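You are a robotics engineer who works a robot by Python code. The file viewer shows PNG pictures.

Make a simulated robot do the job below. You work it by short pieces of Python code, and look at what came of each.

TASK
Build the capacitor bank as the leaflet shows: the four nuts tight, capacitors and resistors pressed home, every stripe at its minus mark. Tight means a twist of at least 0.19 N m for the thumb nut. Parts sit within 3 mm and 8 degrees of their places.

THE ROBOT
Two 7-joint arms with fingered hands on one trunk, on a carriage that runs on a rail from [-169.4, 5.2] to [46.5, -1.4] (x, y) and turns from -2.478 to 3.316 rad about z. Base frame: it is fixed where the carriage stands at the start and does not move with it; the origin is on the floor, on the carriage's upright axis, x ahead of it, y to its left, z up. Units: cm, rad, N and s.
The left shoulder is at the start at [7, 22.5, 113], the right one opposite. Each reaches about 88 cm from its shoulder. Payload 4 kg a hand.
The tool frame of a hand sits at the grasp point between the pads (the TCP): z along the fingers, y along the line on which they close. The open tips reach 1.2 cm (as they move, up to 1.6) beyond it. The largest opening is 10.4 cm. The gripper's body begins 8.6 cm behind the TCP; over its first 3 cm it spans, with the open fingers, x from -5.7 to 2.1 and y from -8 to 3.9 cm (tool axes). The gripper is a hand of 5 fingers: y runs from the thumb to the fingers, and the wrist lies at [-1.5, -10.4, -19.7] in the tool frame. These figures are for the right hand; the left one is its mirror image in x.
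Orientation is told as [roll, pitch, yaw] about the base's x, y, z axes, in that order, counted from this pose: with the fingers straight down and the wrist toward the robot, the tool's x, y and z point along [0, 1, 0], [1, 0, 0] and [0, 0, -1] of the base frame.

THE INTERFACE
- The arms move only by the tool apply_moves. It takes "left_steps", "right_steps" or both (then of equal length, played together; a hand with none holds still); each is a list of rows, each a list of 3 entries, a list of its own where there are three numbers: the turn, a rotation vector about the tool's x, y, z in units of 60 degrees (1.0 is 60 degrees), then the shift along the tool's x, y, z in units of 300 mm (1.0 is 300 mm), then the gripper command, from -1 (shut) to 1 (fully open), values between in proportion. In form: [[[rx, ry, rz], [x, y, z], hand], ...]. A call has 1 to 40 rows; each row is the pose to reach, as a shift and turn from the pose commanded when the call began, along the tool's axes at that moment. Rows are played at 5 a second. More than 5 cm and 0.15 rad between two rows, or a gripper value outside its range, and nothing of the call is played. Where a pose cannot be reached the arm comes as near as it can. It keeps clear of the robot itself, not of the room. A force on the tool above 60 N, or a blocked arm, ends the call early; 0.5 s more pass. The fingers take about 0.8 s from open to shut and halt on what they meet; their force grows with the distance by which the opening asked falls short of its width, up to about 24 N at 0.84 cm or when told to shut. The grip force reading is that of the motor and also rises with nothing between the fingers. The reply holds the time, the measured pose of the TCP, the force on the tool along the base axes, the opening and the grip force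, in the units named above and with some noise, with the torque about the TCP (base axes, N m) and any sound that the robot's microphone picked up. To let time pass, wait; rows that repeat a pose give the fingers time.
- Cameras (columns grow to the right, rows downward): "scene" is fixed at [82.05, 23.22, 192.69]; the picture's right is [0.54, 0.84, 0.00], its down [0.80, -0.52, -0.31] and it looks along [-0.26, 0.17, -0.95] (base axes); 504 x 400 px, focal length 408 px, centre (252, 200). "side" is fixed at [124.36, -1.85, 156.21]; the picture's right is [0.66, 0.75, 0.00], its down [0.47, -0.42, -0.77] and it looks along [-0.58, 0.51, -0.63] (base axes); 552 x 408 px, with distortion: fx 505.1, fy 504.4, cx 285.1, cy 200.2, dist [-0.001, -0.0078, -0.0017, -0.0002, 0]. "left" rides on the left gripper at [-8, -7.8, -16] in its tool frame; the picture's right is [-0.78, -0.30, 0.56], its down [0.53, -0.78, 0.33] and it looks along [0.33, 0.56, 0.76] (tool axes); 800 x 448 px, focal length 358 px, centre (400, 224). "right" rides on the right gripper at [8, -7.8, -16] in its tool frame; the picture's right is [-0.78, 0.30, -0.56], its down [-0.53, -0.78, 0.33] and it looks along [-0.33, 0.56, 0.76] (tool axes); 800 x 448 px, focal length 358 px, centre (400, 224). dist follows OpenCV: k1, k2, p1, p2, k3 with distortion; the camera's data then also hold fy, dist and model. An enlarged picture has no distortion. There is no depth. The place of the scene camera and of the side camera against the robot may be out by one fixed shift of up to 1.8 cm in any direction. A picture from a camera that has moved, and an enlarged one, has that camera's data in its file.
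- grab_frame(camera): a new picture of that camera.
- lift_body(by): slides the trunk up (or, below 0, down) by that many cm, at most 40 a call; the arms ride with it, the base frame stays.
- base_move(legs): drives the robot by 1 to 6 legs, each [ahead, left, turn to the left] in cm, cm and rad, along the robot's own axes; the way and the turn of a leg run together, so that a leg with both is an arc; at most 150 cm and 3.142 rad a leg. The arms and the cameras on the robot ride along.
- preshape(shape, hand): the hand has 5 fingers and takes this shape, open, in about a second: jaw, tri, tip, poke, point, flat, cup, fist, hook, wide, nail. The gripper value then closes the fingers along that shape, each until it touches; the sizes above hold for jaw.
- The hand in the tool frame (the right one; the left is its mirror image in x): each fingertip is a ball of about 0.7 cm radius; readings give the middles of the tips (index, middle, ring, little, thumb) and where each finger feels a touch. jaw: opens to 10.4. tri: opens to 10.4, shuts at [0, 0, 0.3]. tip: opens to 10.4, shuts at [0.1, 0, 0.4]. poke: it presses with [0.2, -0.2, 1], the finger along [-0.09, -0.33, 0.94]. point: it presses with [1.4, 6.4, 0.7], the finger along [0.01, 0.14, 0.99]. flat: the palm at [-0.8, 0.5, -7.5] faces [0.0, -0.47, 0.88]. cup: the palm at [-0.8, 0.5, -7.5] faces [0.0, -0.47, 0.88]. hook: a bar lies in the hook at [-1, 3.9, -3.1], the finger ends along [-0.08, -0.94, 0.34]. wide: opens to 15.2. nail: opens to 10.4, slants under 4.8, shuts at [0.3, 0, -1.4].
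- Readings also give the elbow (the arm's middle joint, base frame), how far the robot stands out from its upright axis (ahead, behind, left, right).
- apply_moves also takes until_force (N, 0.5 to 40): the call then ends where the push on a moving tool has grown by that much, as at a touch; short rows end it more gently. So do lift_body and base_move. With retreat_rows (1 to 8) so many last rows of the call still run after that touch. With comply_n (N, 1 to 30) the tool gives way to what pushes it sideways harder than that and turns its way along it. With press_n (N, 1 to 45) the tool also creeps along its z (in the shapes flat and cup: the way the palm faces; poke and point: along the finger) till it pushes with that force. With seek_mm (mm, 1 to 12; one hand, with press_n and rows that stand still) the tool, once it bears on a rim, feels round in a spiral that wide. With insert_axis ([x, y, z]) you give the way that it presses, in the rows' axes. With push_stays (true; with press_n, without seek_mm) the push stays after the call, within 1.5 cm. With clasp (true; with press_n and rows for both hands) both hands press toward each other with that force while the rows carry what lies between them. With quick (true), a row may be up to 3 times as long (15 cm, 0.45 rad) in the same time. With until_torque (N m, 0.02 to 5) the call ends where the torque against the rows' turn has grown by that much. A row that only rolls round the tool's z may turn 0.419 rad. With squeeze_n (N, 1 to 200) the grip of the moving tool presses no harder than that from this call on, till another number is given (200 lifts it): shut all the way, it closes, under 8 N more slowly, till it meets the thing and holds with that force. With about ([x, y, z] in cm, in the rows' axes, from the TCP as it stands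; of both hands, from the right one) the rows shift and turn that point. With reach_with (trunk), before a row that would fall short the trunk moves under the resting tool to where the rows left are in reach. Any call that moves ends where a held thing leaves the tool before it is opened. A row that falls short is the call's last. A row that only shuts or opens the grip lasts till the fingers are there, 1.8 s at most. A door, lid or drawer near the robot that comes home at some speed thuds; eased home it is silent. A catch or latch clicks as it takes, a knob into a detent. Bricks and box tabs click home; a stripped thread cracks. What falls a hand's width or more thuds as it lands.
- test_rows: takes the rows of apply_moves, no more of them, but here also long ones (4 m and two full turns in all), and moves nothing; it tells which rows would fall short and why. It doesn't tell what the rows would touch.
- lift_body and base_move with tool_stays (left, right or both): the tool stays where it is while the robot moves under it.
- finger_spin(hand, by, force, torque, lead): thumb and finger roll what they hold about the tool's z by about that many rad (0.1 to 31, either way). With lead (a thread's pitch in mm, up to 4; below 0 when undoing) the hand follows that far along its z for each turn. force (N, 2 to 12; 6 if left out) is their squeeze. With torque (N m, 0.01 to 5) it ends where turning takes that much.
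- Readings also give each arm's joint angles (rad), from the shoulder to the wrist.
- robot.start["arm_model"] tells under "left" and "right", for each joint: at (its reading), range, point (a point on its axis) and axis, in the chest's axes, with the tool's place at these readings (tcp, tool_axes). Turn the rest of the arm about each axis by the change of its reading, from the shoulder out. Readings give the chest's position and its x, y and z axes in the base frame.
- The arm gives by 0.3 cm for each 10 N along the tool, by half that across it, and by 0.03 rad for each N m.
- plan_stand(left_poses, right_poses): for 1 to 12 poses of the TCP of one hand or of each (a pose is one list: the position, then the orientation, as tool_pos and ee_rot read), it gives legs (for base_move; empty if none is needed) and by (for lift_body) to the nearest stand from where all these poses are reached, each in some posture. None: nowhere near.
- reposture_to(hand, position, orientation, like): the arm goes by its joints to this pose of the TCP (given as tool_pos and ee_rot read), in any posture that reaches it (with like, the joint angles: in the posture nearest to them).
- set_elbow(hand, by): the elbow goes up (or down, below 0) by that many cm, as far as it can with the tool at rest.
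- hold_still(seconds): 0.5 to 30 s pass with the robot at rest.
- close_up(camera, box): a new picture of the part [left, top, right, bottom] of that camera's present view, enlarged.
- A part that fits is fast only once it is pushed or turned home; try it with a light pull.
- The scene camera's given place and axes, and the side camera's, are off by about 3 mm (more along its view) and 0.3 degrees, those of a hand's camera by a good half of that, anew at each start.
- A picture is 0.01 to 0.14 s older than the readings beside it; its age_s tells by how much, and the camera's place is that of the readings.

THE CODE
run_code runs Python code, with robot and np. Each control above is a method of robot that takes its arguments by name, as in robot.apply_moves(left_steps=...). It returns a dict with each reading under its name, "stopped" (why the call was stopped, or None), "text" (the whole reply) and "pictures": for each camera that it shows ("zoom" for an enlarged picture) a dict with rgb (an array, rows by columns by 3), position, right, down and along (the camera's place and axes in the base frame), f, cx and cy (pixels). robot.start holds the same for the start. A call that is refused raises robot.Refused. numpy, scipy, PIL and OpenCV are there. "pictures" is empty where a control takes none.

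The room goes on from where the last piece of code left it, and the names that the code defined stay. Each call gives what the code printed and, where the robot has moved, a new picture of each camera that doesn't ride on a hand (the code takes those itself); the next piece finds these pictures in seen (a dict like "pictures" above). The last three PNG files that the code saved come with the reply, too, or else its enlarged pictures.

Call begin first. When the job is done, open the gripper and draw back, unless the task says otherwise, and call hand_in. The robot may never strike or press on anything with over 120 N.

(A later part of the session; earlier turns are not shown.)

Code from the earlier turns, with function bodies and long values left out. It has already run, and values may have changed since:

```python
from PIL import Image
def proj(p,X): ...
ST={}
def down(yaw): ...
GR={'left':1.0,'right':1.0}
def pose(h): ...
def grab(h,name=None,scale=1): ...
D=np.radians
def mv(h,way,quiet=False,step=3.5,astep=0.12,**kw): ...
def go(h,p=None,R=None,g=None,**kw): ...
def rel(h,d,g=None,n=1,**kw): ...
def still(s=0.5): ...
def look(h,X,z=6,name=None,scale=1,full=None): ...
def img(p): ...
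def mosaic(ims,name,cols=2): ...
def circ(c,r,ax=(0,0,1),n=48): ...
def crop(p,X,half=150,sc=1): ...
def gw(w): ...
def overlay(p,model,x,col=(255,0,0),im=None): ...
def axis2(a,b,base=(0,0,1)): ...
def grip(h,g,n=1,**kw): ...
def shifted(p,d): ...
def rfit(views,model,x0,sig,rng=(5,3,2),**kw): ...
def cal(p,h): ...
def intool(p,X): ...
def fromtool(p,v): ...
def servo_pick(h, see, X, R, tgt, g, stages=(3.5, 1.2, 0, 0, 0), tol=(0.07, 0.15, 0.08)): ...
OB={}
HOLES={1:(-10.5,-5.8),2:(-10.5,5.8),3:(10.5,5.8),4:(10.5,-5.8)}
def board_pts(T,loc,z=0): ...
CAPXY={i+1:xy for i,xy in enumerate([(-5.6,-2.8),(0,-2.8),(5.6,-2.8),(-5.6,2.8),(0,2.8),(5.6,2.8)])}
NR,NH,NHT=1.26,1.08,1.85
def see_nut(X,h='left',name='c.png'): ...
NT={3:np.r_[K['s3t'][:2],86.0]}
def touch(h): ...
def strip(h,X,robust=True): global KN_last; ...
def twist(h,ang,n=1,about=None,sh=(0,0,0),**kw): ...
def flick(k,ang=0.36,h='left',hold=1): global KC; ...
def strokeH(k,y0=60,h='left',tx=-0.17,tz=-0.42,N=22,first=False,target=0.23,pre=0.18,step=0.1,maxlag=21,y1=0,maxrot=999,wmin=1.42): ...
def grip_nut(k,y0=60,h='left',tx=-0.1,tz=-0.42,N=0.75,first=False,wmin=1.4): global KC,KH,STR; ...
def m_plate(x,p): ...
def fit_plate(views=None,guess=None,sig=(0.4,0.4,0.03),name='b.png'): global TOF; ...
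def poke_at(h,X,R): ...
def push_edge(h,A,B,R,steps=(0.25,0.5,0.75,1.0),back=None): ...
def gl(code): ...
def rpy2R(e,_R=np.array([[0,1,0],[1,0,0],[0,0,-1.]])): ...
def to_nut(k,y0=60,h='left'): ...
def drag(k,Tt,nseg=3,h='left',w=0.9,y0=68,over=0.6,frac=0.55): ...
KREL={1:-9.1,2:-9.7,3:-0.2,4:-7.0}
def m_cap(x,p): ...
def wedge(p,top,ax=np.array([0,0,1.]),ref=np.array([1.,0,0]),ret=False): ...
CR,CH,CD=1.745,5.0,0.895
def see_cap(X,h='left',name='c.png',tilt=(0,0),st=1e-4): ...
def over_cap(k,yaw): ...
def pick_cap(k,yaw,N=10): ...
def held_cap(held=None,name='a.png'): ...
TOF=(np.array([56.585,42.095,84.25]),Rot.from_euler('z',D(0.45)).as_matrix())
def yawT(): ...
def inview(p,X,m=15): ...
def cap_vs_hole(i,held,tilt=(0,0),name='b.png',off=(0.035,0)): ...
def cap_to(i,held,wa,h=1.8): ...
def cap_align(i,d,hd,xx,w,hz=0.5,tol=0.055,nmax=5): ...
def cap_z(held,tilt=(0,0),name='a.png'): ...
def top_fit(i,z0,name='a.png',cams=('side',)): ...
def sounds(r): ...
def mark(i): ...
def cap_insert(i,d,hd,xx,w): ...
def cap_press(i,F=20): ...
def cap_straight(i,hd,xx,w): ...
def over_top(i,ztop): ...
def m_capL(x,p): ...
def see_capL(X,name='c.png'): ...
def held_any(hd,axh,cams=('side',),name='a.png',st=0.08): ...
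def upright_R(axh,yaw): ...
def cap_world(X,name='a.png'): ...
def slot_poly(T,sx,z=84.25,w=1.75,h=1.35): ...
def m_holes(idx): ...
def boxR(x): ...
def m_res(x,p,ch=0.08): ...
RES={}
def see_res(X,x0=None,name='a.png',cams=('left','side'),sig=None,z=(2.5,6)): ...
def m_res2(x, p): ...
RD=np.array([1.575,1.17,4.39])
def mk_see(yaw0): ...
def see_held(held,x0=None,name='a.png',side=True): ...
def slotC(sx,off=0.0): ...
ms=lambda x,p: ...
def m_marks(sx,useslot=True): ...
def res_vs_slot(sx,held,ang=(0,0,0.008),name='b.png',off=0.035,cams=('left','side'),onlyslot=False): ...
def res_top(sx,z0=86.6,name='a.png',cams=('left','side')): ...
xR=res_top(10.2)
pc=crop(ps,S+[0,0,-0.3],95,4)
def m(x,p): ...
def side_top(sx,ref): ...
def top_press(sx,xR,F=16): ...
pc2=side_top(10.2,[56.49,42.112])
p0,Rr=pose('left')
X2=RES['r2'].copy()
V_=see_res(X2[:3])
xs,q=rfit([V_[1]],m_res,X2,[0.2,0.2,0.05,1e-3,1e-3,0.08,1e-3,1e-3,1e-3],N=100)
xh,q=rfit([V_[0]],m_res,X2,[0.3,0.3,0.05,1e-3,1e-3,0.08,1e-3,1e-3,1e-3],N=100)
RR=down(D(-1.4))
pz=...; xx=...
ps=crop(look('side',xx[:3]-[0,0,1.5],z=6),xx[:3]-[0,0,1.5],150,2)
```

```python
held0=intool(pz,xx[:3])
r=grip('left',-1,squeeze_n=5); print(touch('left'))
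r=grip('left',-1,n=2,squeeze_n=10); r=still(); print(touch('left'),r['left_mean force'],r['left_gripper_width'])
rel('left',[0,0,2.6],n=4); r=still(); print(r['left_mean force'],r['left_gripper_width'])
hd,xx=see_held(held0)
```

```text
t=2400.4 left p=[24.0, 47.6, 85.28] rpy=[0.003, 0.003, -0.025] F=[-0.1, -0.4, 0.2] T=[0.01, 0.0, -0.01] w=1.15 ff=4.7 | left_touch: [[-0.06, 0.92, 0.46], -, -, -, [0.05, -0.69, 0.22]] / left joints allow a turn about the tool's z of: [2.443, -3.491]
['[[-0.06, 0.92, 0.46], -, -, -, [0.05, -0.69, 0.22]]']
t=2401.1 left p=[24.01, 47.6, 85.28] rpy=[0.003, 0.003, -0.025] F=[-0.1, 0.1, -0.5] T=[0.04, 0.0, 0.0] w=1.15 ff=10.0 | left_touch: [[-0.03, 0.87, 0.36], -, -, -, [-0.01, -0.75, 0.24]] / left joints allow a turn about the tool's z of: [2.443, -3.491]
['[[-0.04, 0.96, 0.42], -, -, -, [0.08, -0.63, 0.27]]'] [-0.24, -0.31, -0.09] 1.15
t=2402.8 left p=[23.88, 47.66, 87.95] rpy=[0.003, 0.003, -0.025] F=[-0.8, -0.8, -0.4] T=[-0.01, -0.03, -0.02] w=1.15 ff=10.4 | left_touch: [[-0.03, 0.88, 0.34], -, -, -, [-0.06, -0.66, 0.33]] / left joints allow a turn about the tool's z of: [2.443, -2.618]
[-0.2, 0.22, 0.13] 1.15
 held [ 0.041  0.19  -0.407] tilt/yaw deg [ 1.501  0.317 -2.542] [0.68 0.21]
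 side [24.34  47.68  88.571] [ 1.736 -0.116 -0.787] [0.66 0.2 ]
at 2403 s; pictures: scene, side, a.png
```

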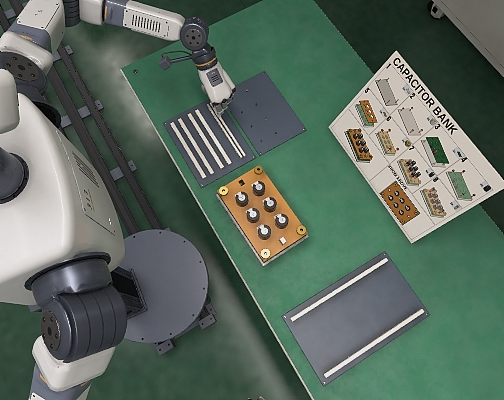

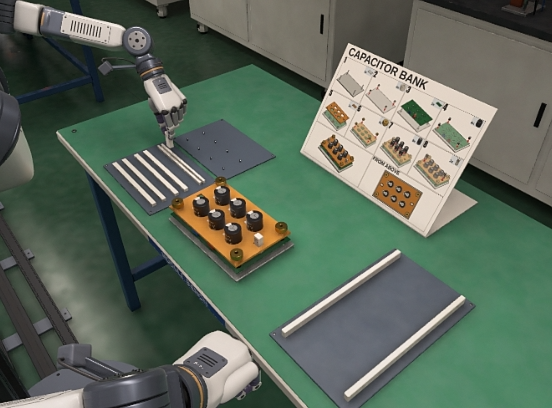

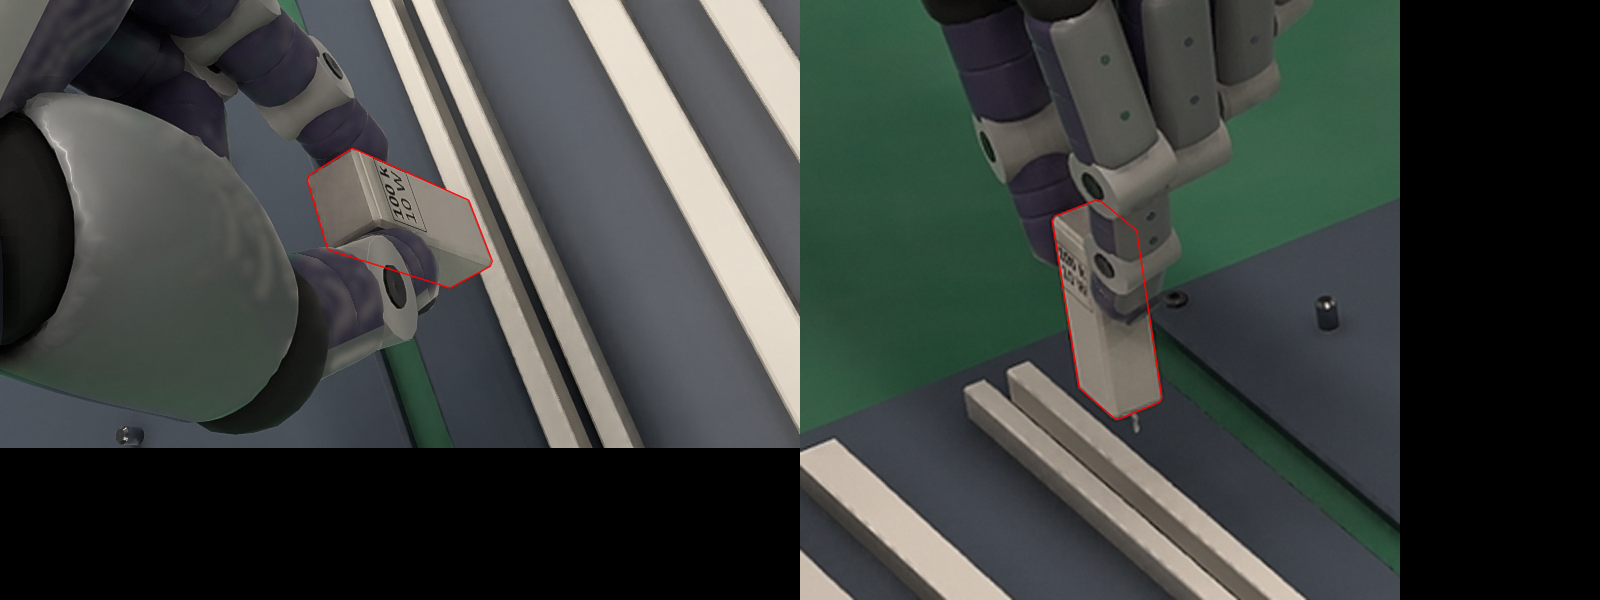

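```python
OB.pop('r2')
p0,Rr=pose('left'); Rb=boxR(np.r_[0,0,0,D(1.6),D(0.1),D(-1.7)])
RT=TOF[1]@Rb.T@Rr
S=slotC(-10.2); topT=S+[0,0,4.39+2.4]; pT=topT-RT@hd
mv('left',[(np.r_[p0[:2],93.5],Rr,GR['left']),(np.r_[pT[:2],93.5],RT,GR['left']),(np.r_[pT[:2],93.5],RT,GR['left']),(pT,RT,GR['left'],3)],step=2.5); still()
pf=cal(grab('left'),'left'); X=fromtool(pf,hd); c=S+[0,0,2.5]
V_=[look('left',c,z=2.2),crop(look('side',c,z=6),c,170,2),crop(look('scene',c,z=6),c,150,2)]
ms=lambda x,p:[proj(p,slot_poly(TOF,-10.2))]
mosaic([overlay(p,m_res,np.r_[X,0,0,0.008,RD],im=overlay(p,ms,None,(255,255,0))) for p in V_],'a.png')
```

```text
t=2407.1 left p=[46.33, 41.87, 90.58] rpy=[0.005, -0.024, 0.008] F=[0.9, -0.4, 0.7] T=[-0.02, -0.03, 0.03] w=1.15 ff=10.0 | left_touch: [[0.03, 0.9, 0.38], -, -, -, [0.01, -0.77, 0.33]] / left joints allow a turn about the tool's z of: [3.142, -1.92]
at 2408 s; pictures: scene, side, a.png
```

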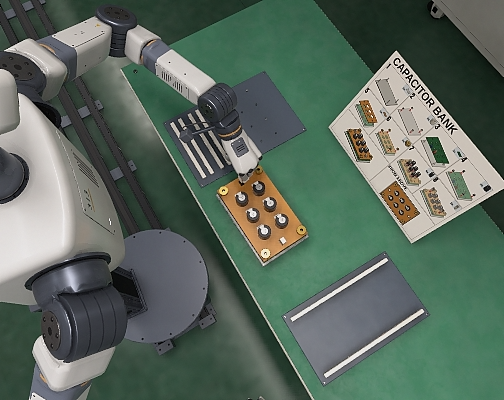

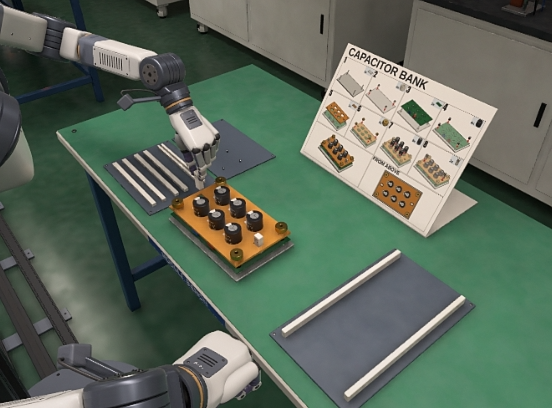

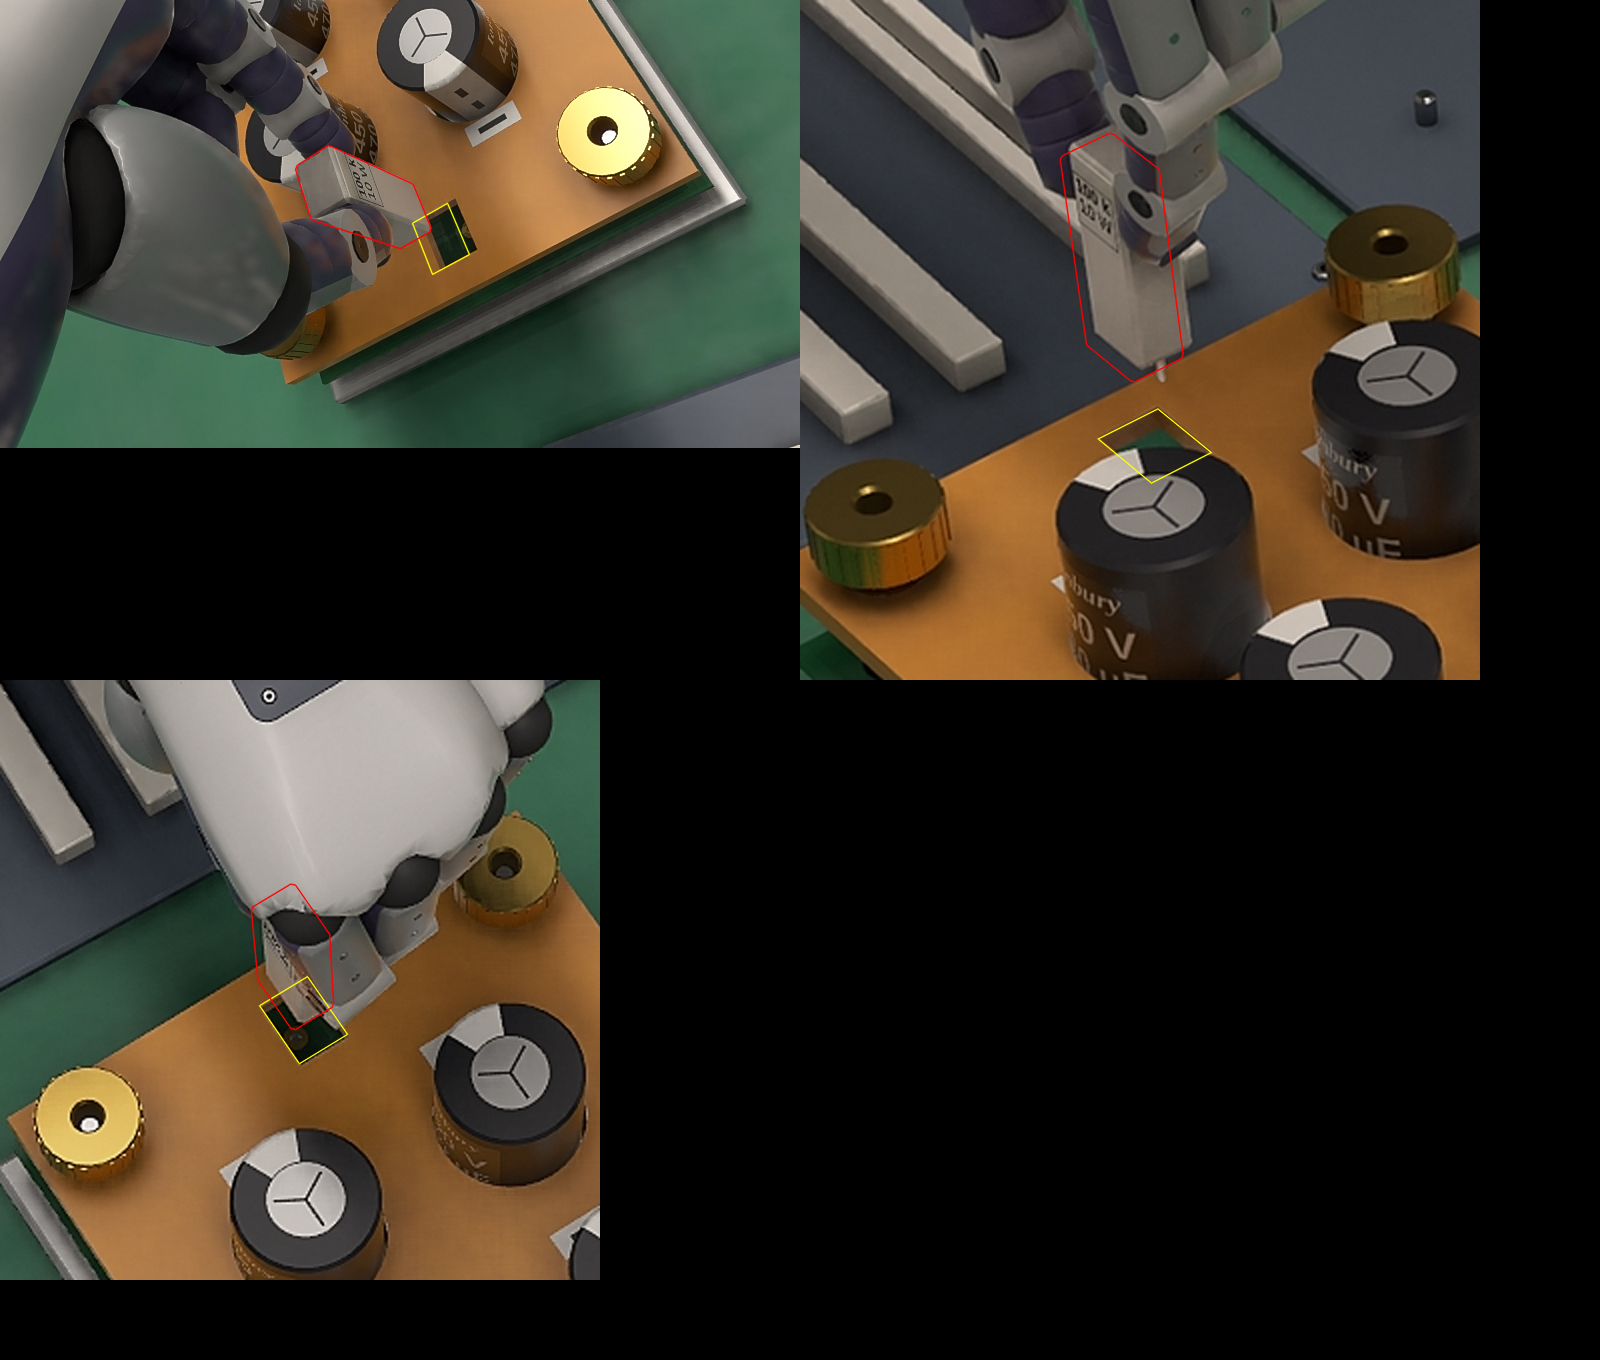

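```python
def Tx(x): return (np.r_[x[0],x[1],84.25],TOF[1])
# slot corners: 0(-,-) 1(+,-) 2(+,+) 3(-,+)
def m_far(x,p): c=proj(p,slot_poly(Tx(x),-10.2)); return [(np.array([c[0],c[3]]),False),(np.array([c[3],c[2]*0.8+c[3]*0.2]),False)]
shs=[]
for i in range(3):
    ps=crop(look('side',S+[0,0,2.5],z=6),S+[0,0,1],170,2)
    xs,q=rfit([ps],m_far,TOF[0][:2].copy(),[0.15,0.15],N=60); print('side',xs,q); shs.append(xs)
SIDEL=np.median(shs,0)
mslot=lambda x,p:[proj(p,slot_poly(Tx(x),-10.2))]
MK=[]
for i in range(2):
    ph=look('left',S+[0,0,2.5],z=2.2)
    xs,q=rfit([ph],mslot,TOF[0][:2].copy(),[0.2,0.2],N=80); print('hand',xs,q); ph2=shifted(ph,np.r_[TOF[0][:2]-xs,0])
    mk=[]
    for X0,r_ in ((board_pts(TOF,np.array(HOLES[1])+[0.07,0])[0]+[0,0,1.82],NR-0.08),(board_pts(TOF,np.array(CAPXY[1])+[0.06,0])[0]+[0,0,2.95],CD)):
        mm=lambda x,p:[proj(p,circ(np.r_[x[:2],X0[2]],x[2],np.array([0,0,1.])))]
        xm,q=rfit([ph2],mm,np.r_[X0[:2],r_],[0.12,0.12,0.03],N=60); print('  mark',xm[:2]-X0[:2],xm[2],q); mk.append(np.r_[xm[:2],X0[2],xm[2]])
    MK.append(mk)
MK=np.mean(MK,0)
def m_L(x,p):
    dx=np.r_[x[:2]-TOF[0][:2],0]; c=proj(p,slot_poly(Tx(x),-10.2))
    o=[(np.array([c[1],c[0]]),False),(np.array([c[0],c[3]*0.7+c[0]*0.3]),False)]
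    for mk in MK:
        if inview(p,mk[:3],35): o.append(proj(p,circ(mk[:3]+dx,mk[3],np.array([0,0,1.]))))
    return o
def res_vs_L(held,ang=(0,0,0.008),name='b.png',off=0.0):
    S=slotC(-10.2,off); pf=cal(grab('left'),'left'); X=fromtool(pf,held); c=(X+S)/2-[0,0,0.3]
    ph=look('left',c+[1.0,-1,0],z=2.1); ps=crop(look('side',c,z=6),c,170,2); X=fromtool(ph,held)
    xs,q=rfit([ph],m_L,TOF[0][:2].copy(),[0.2,0.2],N=80); print(' marks',xs,q); sh=np.r_[TOF[0][:2]-xs,0]
    V2=[shifted(ph,sh),shifted(ps,np.r_[TOF[0][:2]-SIDEL,0])]
    xx,q=rfit(V2,m_res,np.r_[X+sh,ang,RD],[0.1,0.1,0.12,0.02,0.02,0.03,1e-4,1e-4,1e-4],N=150)
    ax=axis2(*xx[3:5]); bot=xx[:3]-ax*RD[2]; held=intool(ph,xx[:3]-sh)
    print(' top',xx[:3],'tilt,yaw',np.degrees(xx[3:6]),q,'bottom-slot',bot-S,'held',held)
    mosaic([overlay(p,m_res,xx,im=overlay(p,m,TOF[0][:2],(255,255,0))) for p,m in zip(V2,(m_L,mslot))],name,2)
    return bot-S,held,xx
d,hd,xx=res_vs_L(hd)
d,hd,xx=res_vs_L(hd)
```

```text
side [56.545 42.12 ] [0.98 0.08]
side [56.545 42.12 ] [0.96 0.05]
side [56.544 42.12 ] [0.97 0.07]
hand [56.604 41.802] [0.87 0.1 ]
  mark [-0.055  0.008] 1.1863349205064815 [0.98 0.14]
  mark [-0.066 -0.044] 0.8929324142407948 [0.96 0.11]
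hand [56.604 41.802] [0.89 0.1 ]
  mark [-0.055  0.008] 1.1859649821881655 [0.98 0.13]
  mark [-0.066 -0.045] 0.89305438411268 [0.94 0.1 ]
 marks [56.608 41.804] [0.98 0.12]
 top [46.472 42.028 91.152] tilt,yaw [-0.186  0.084  0.978] [0.66 0.31] bottom-slot [0.101 0.007 2.512] held [-0.008  0.152 -0.502]
 marks [56.608 41.804] [0.99 0.12]
 top [46.47  42.031 91.15 ] tilt,yaw [-0.246  0.133  0.937] [0.67 0.31] bottom-slot [0.103 0.006 2.51 ] held [-0.005  0.15  -0.5  ]
at 2408 s; pictures: b.png
```

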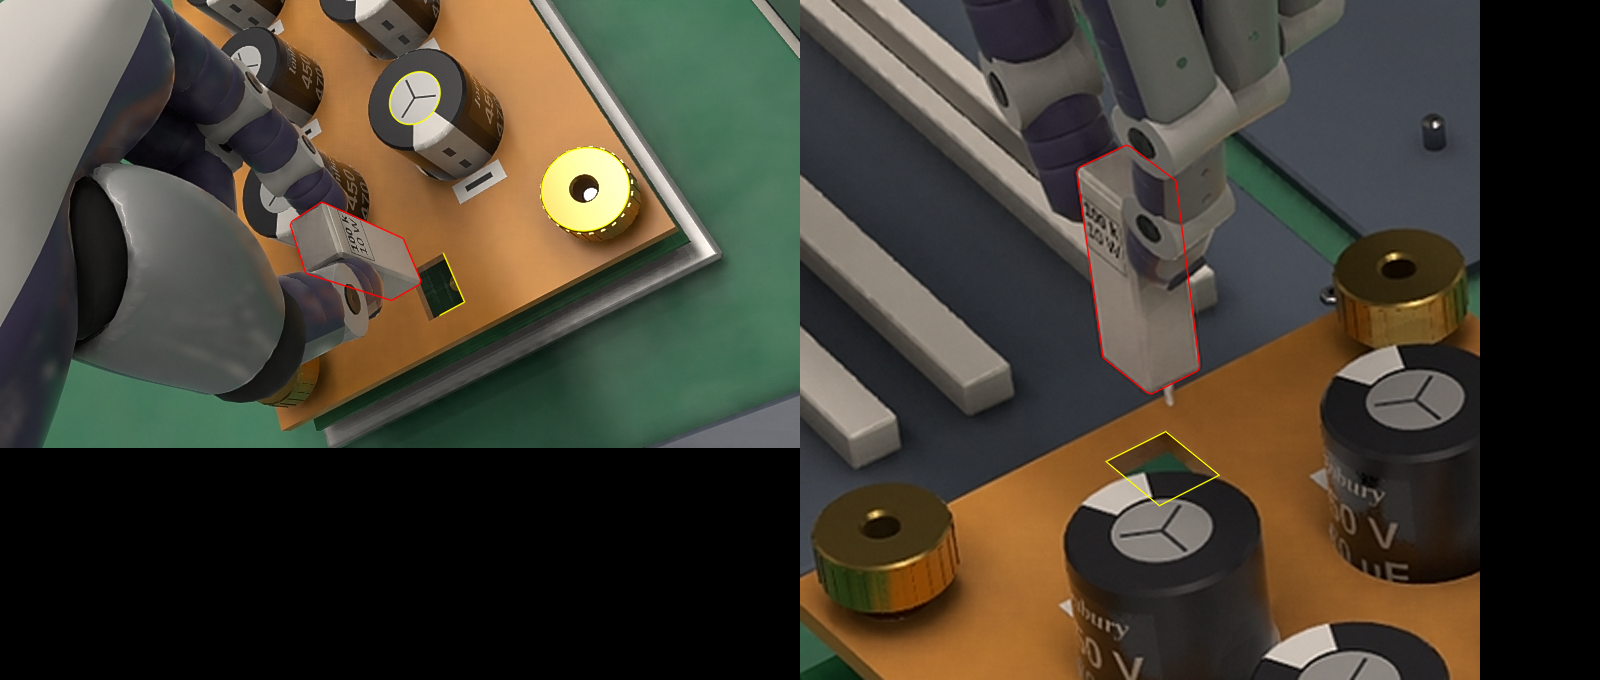

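```python
rel('left',[-d[0]*0.9,-d[1]*0.9,0],quiet=True); rel('left',[0,0,1.0-d[2]],n=2,quiet=True); still()
d,hd,xx=res_vs_L(hd,xx[3:6])
for it in range(3):
    if np.abs(d[:2]).max()<0.08: break
    rel('left',[-d[0]*0.8,-d[1]*0.8,-0.05],quiet=True); still(); d,hd,xx=res_vs_L(hd,xx[3:6])
rel('left',[-d[0]*0.8,-d[1]*0.8,0.3-d[2]],n=3,until_force=3,quiet=True); print(still()['left_mean force'])
d,hd,xx=res_vs_L(hd,xx[3:6])
for it in range(3):
    if np.abs(d[:2]).max()<0.045: break
    rel('left',[-d[0]*0.8,-d[1]*0.8,-0.02 if d[2]>0.2 else 0],quiet=True); still(); d,hd,xx=res_vs_L(hd,xx[3:6])
```

```text
marks [56.605 41.919] [0.95 0.12]
 top [46.375 42.065 89.672] tilt,yaw [-0.08   0.081  0.787] [0.62 0.35] bottom-slot [-0.004  0.044  1.032] held [-0.009  0.146 -0.512]
[-0.46, 0.11, -0.28]
 marks [56.602 42.034] [0.86 0.44]
 top [46.413 41.962 88.931] tilt,yaw [-0.138  0.193  1.663] [0.6  0.42] bottom-slot [ 0.038 -0.067  0.291] held [ 0.033  0.197 -0.385]
 marks [56.603 42.03 ] [0.86 0.44]
 top [46.421 41.962 88.938] tilt,yaw [-0.166  0.218  1.598] [0.62 0.36] bottom-slot [ 0.048 -0.07   0.298] held [ 0.028  0.195 -0.391]
 marks [56.625 41.998] [0.96 0.11]
 top [46.325 42.01  88.928] tilt,yaw [-0.37   0.093  0.777] [0.68 0.35] bottom-slot [-0.031 -0.011  0.288] held [-0.009  0.135 -0.501]
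at 2413 s; pictures: scene, side, b.png
```

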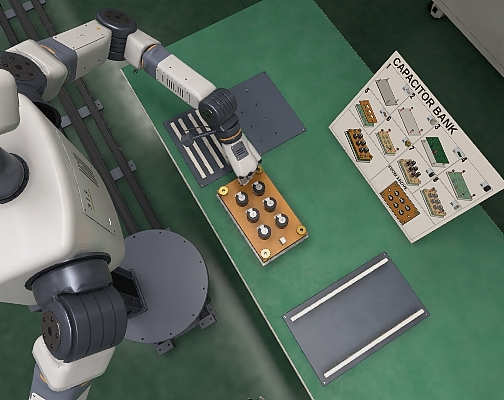

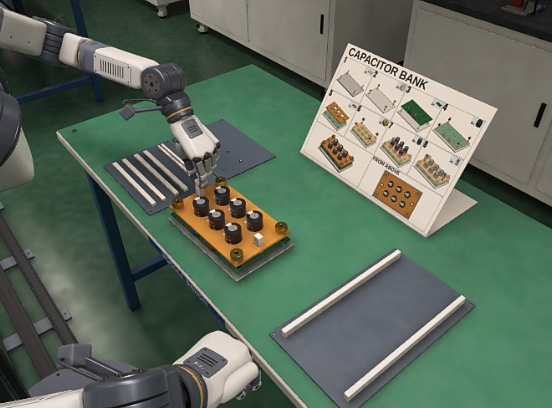

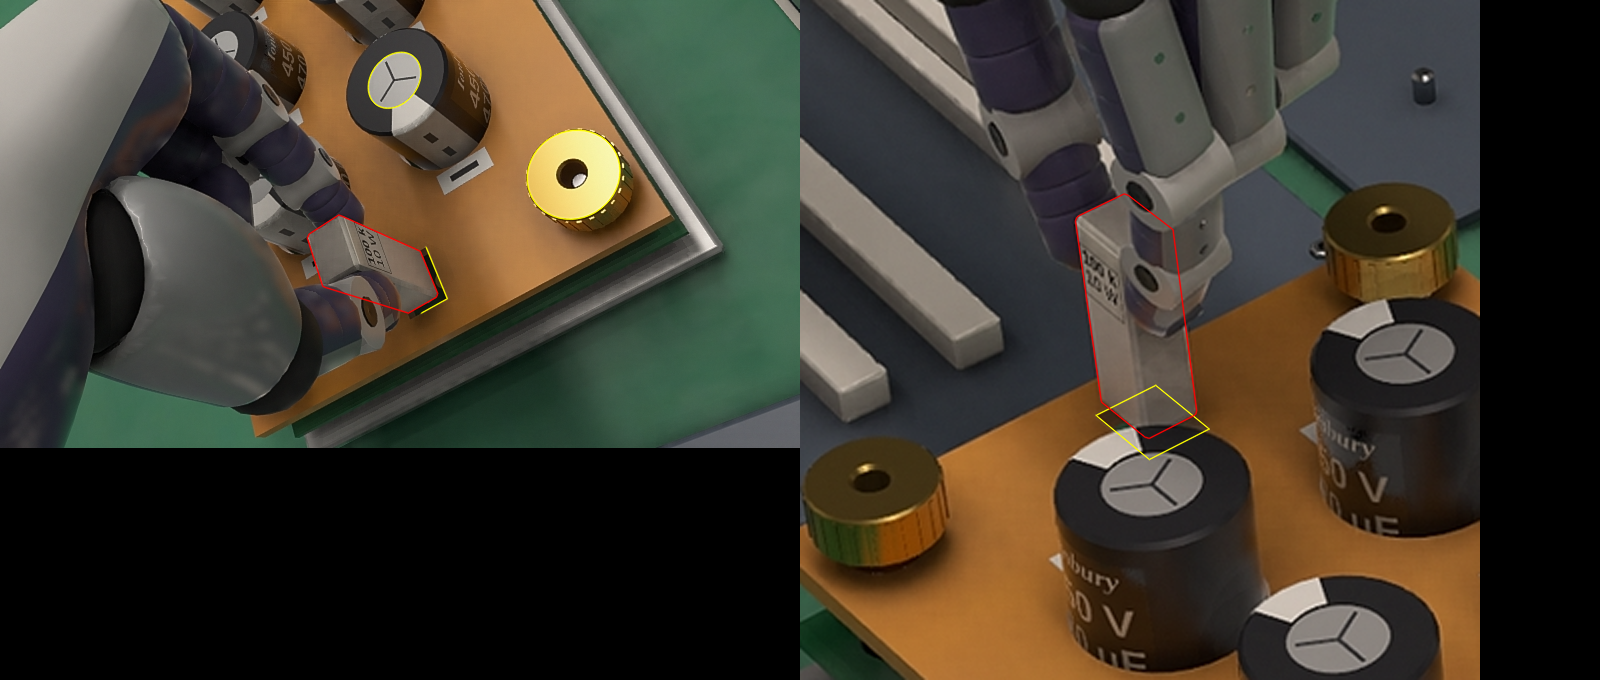

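```python
r=rel('left',[-d[0]*0.5,-d[1]*0.5,-d[2]-0.7],n=9,until_force=3,quiet=True); stp=r['stopped']; print(still()['left_mean force'],sounds(r))
d,hd,xx=res_vs_L(hd,xx[3:6],name='a.png')
if not stp and d[2]<-0.4:
    p0=pose('left')[0]
    r=rel('left',[0,0,-1.6],n=16,until_force=5); sn=sounds(r); r=still(); print(sn,sounds(r),r['left_mean force'],touch('left'),'moved',pose('left')[0]-p0)
    d,hd,xx=res_vs_L(hd,xx[3:6])
```

```text
[-0.11, 0.12, 0.29] []
 marks [56.664 41.946] [0.81 0.42]
 top [46.305 42.036 87.977] tilt,yaw [-0.062  0.406  0.772] [0.49 0.47] bottom-slot [-0.075 -0.01  -0.663] held [ 0.007  0.186 -0.417]
t=2418.6 left p=[46.17, 41.96, 86.54] rpy=[0.005, -0.024, 0.008] F=[0.1, 0.2, 0.9] T=[-0.01, 0.01, 0.05] w=1.14 ff=10.2 STOP:stopped in row 14 (left hand): the force on the tool changed by as much as was asked; the commanded pose now lies on the row's line, as far along as the tool got | left_touch: [[-0.13, 1.0, 0.26], -, -, -, [0.09, -0.66, 0.35]] / left joints allow a turn about the tool's z of: [2.967, -2.443] / stopped in row 14 (left hand): the force on the tool changed by as much as was asked; the commanded pose now lies on the row's line, as far along as the tool got
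[] [] [0.18, -0.51, 0.72] ['[[-0.08, 1.0, 0.3], -, -, -, [0.03, -0.62, 0.29]]'] moved [ 0.06  0.05 -0.88]
 marks [56.551 41.91 ] [0.89 0.13]
 top [46.481 42.085 87.009] tilt,yaw [1.749 0.756 0.219] [0.36 0.41] bottom-slot [-0.038  0.013 -1.628] held [-0.026  0.176 -0.523]
at 2419 s; pictures: scene, side, a.png, b.png
```

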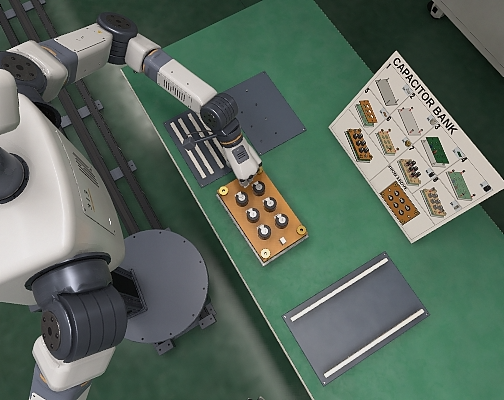

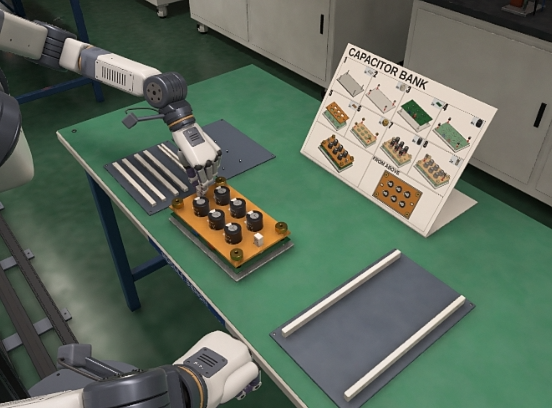

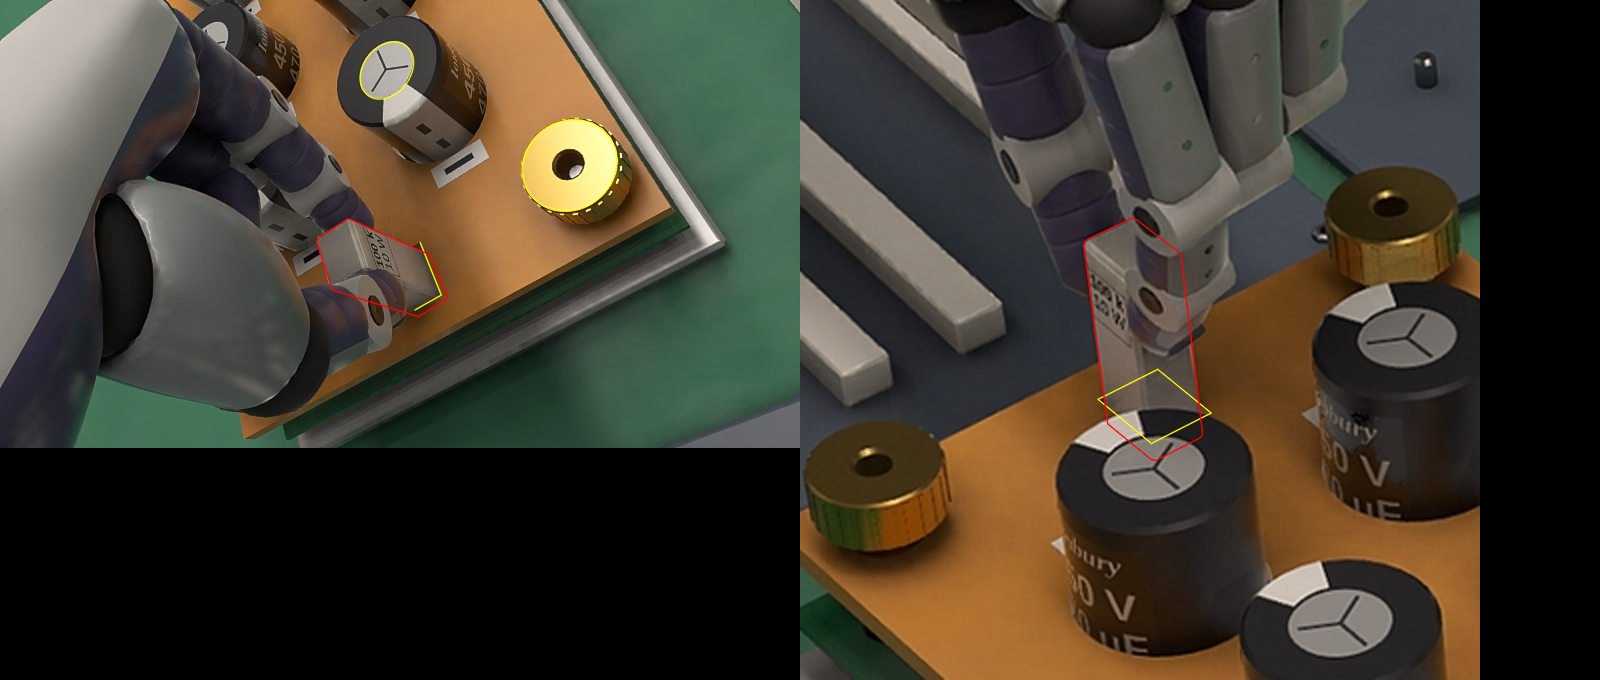

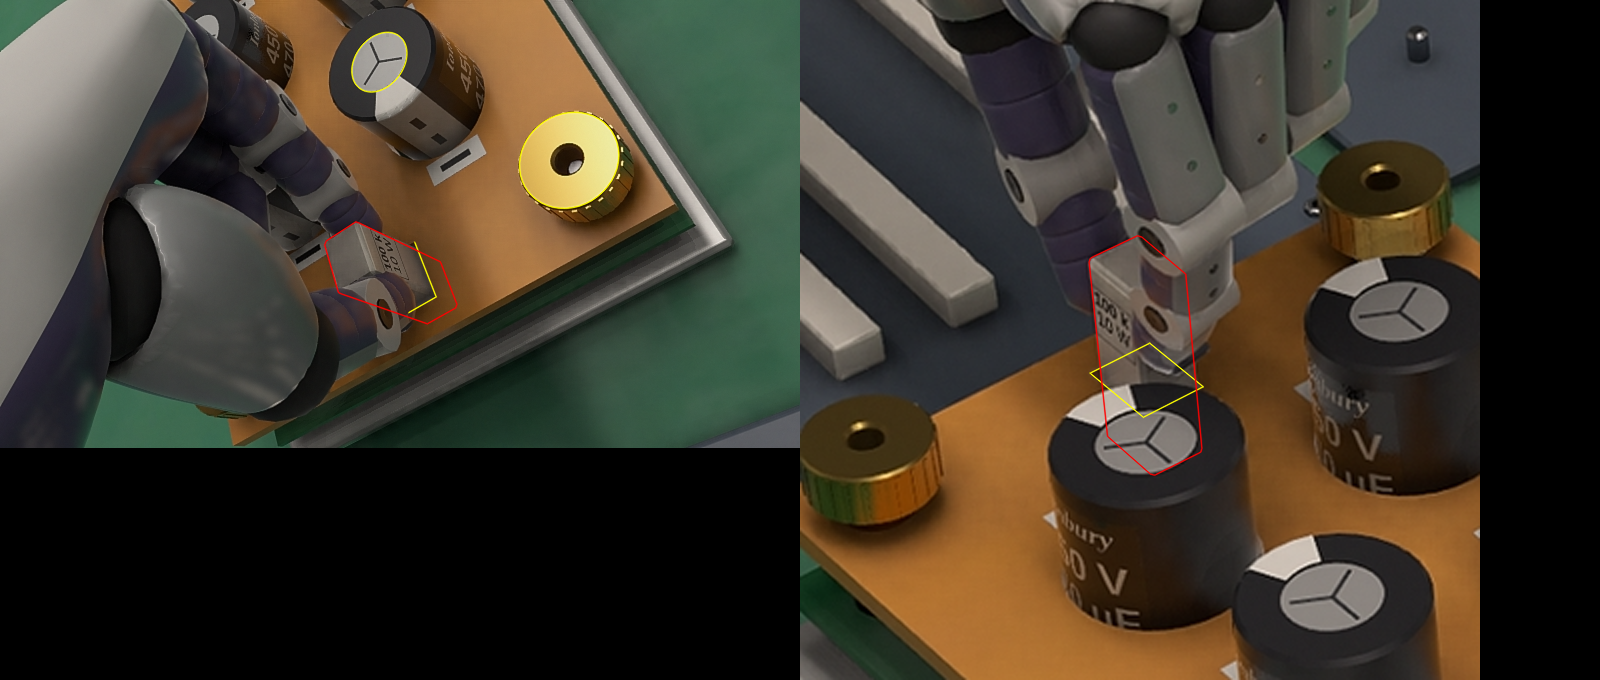

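```python
r=grip('left',-1,n=2,squeeze_n=18,quiet=True); r=still(); print(r['left_mean force'],r['left_finger_force'],r['left_gripper_width'])
p0=pose('left')[0]
r=rel('left',[0,0,-1.1],n=14,until_force=15); sn=sounds(r); r=still(); print(sn,sounds(r),r['left_mean force'],touch('left'),'moved',pose('left')[0]-p0)
d,hd,xx=res_vs_L(hd,(0,0,0.008))
```

```text
[1.14, 2.41, -0.22] 17.6 1.15
t=2423.5 left p=[46.14, 41.98, 85.95] rpy=[0.008, -0.029, 0.015] F=[-1.4, 0.1, 11.8] T=[-0.01, 0.0, 0.02] w=0.98 ff=17.7 | left_touch: [[-0.16, 1.02, 0.29], -, -, -, [-0.1, -0.54, 0.29]] / left joints allow a turn about the tool's z of: [2.967, -2.443] / heard: snap
['heard: snap'] [] [-1.97, -0.41, 11.36] ['[[-0.12, 1.02, 0.31], -, -, -, [-0.1, -0.6, 0.31]]'] moved [ 0.03 -0.29 -0.49]
 marks [56.539 42.066] [0.64 0.62]
 top [46.45  42.01  86.578] tilt,yaw [0.581 0.848 0.348] [0.32 0.45] bottom-slot [ 0.02  -0.07  -2.061] held [-0.016  0.213 -0.548]
at 2424 s; pictures: scene, side, b.png
```

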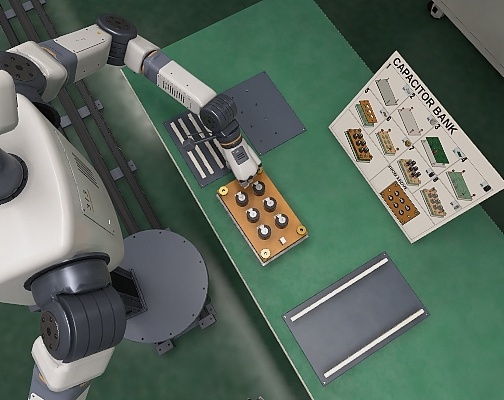

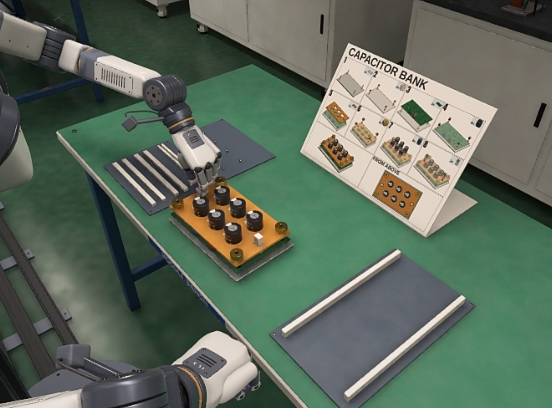

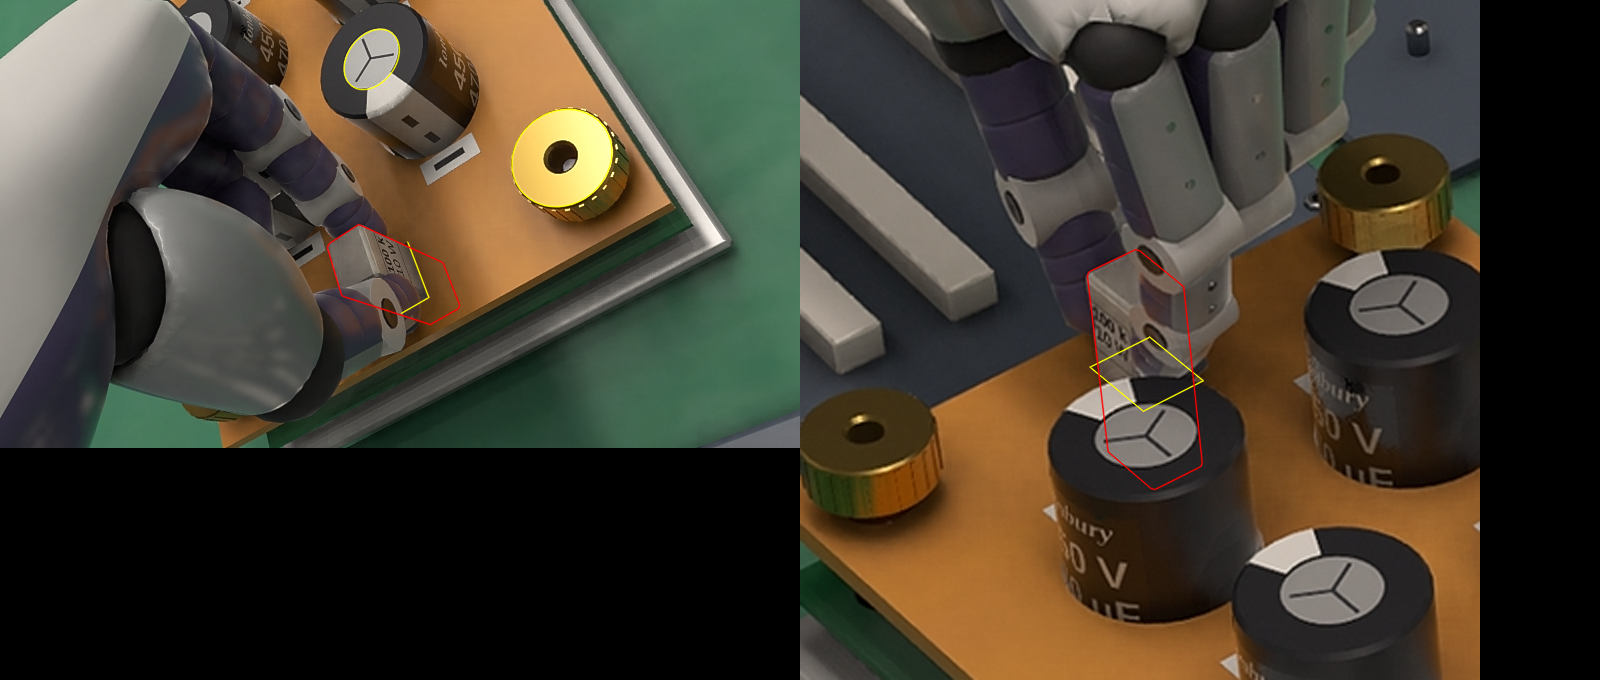

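```python
rel('left',[0,0,0.35],n=2,quiet=True); print(still()['left_mean force'])
grip('left',gw(2.3),squeeze_n=6,quiet=True); r=still(); print(r['left_mean force'],touch('left'),r['left_gripper_width'])
rel('left',[0,0,4.5],n=5,until_force=4); still()
OB['rL']=('cyl',slotC(-10.13)[:2],1.0,86.6)
S=slotC(-10.2); ph=look('left',S+[1,-1,1.5],z=2.3); ps=crop(look('side',S+[0,0,1],z=6),S+[0,0,1],170,2)
xs,q=rfit([ph],m_L,TOF[0][:2].copy(),[0.2,0.2],N=80); print(xs,q)
V2=[shifted(ph,np.r_[TOF[0][:2]-xs,0]),shifted(ps,np.r_[TOF[0][:2]-SIDEL,0])]
m=lambda x,p:m_res(np.r_[x[:6],RD[:2],x[2]-84.25],p)
xL,q=rfit(V2,m,np.r_[S[0]+0.05,S[1],86.6,0,0,0.008],[0.08,0.08,0.2,0.01,0.01,0.04],N=120); print(xL[:3],np.degrees(xL[3:]),q,xL[:2]-S[:2])
mosaic([overlay(p,m,xL) for p in V2],'a.png')
```

```text
[-0.8, 0.01, 5.48]
[0.07, -0.15, -0.4] [] 2.62
t=2430.0 left p=[46.09, 42.0, 90.31] rpy=[0.005, -0.026, 0.016] F=[0.6, 0.4, 0.9] T=[0.01, 0.01, -0.02] w=2.62 ff=0.0 | left joints allow a turn about the tool's z of: [3.142, -1.92]
[56.662 42.08 ] [0.7  0.59]
[46.43  41.994 86.564] [ 0.027 -0.08   1.649] [0.64 0.47] [ 0.045 -0.021]
at 2430 s; pictures: scene, side, a.png
```

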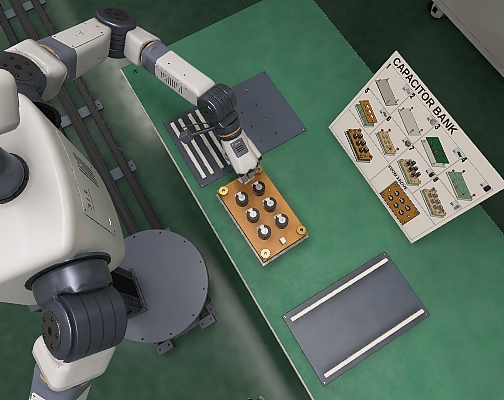

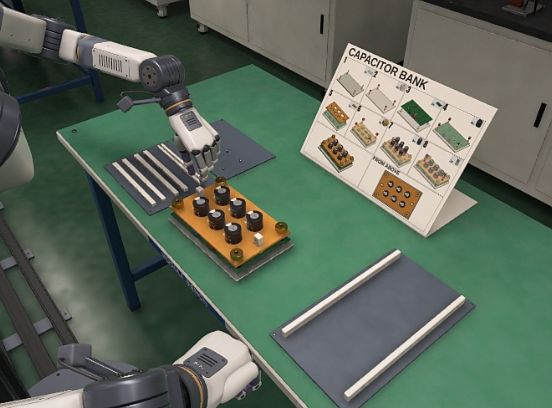

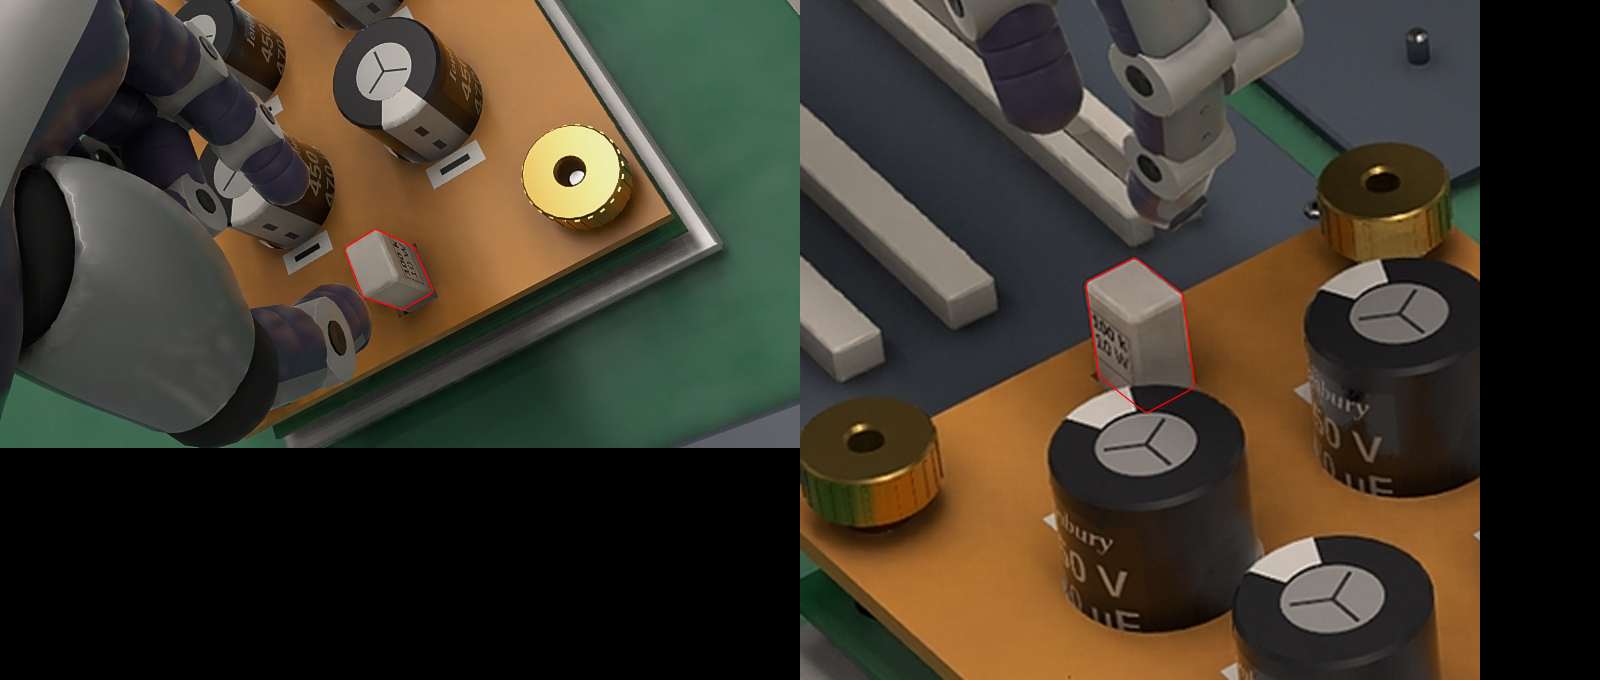

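```python
rel('left',[0,0,3.5],n=2,quiet=True)
print(KREL if 'KREL' in globals() else None, NT)
```

```text
{1: -9.1, 2: -9.7, 3: -0.2, 4: -7.0} {3: array([67.095, 47.971, 86.08 ]), 1: array([46.183, 36.213, 86.08 ]), 2: array([46.096, 47.812, 86.08 ]), 4: array([67.183, 36.372, 86.08 ])}
at 2432 s; pictures: scene, side
```

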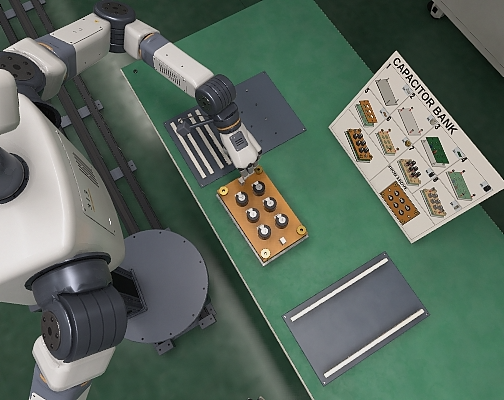

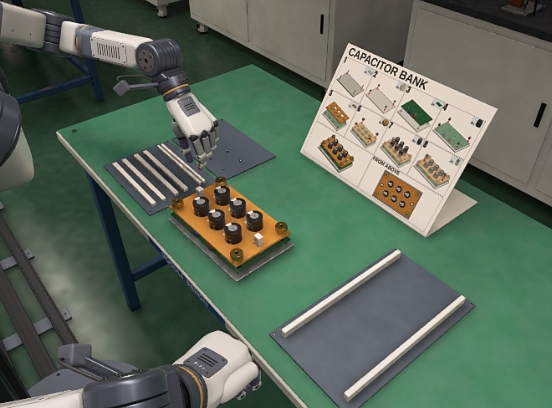

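```python
ims=[];res={}
for k in (2,1,4,3):
    p0,Rr=pose('left')
    mv('left',[([*p0[:2],93],Rr,gw(3.9)),([*NT[k][:2],93],down(D(55)),gw(3.9))],quiet=True); go('left',[*NT[k][:2],90.3],quiet=True); still()
    xx,q,pz=see_nut(NT[k]); KC=intool(pz,xx[:3]); o=[strip('left',NT[k]) for _ in range(3)]
    ph_=[(a[0]-0.45-KREL[k]+7.5)%15-7.5 for a in o]; print('nut',k,xx[:3],q,'turn since tightening',np.round(ph_,1),'conf',np.round([a[1] for a in o],2))
    ims.append(img(crop(pz,xx[:3],200,1)))
rel('left',[0,0,4],n=2,quiet=True)
mosaic(ims,'a.png',4)
```

```text
nut 2 [46.052 47.667 86.114] [0.73 0.34] turn since tightening [-0.1 -0.1 -0.1] conf [0.87 0.87 0.87]
nut 1 [46.227 36.132 86.041] [0.7  0.38] turn since tightening [0.1 0.2 0.2] conf [0.82 0.81 0.82]
nut 4 [67.173 36.319 86.097] [0.66 0.51] turn since tightening [0.6 0.6 0.6] conf [0.76 0.76 0.76]
nut 3 [67.22  47.935 86.035] [0.72 0.39] turn since tightening [0.2 0.2 0.2] conf [0.84 0.84 0.84]
at 2445 s; pictures: scene, side, c.png, a.png
```

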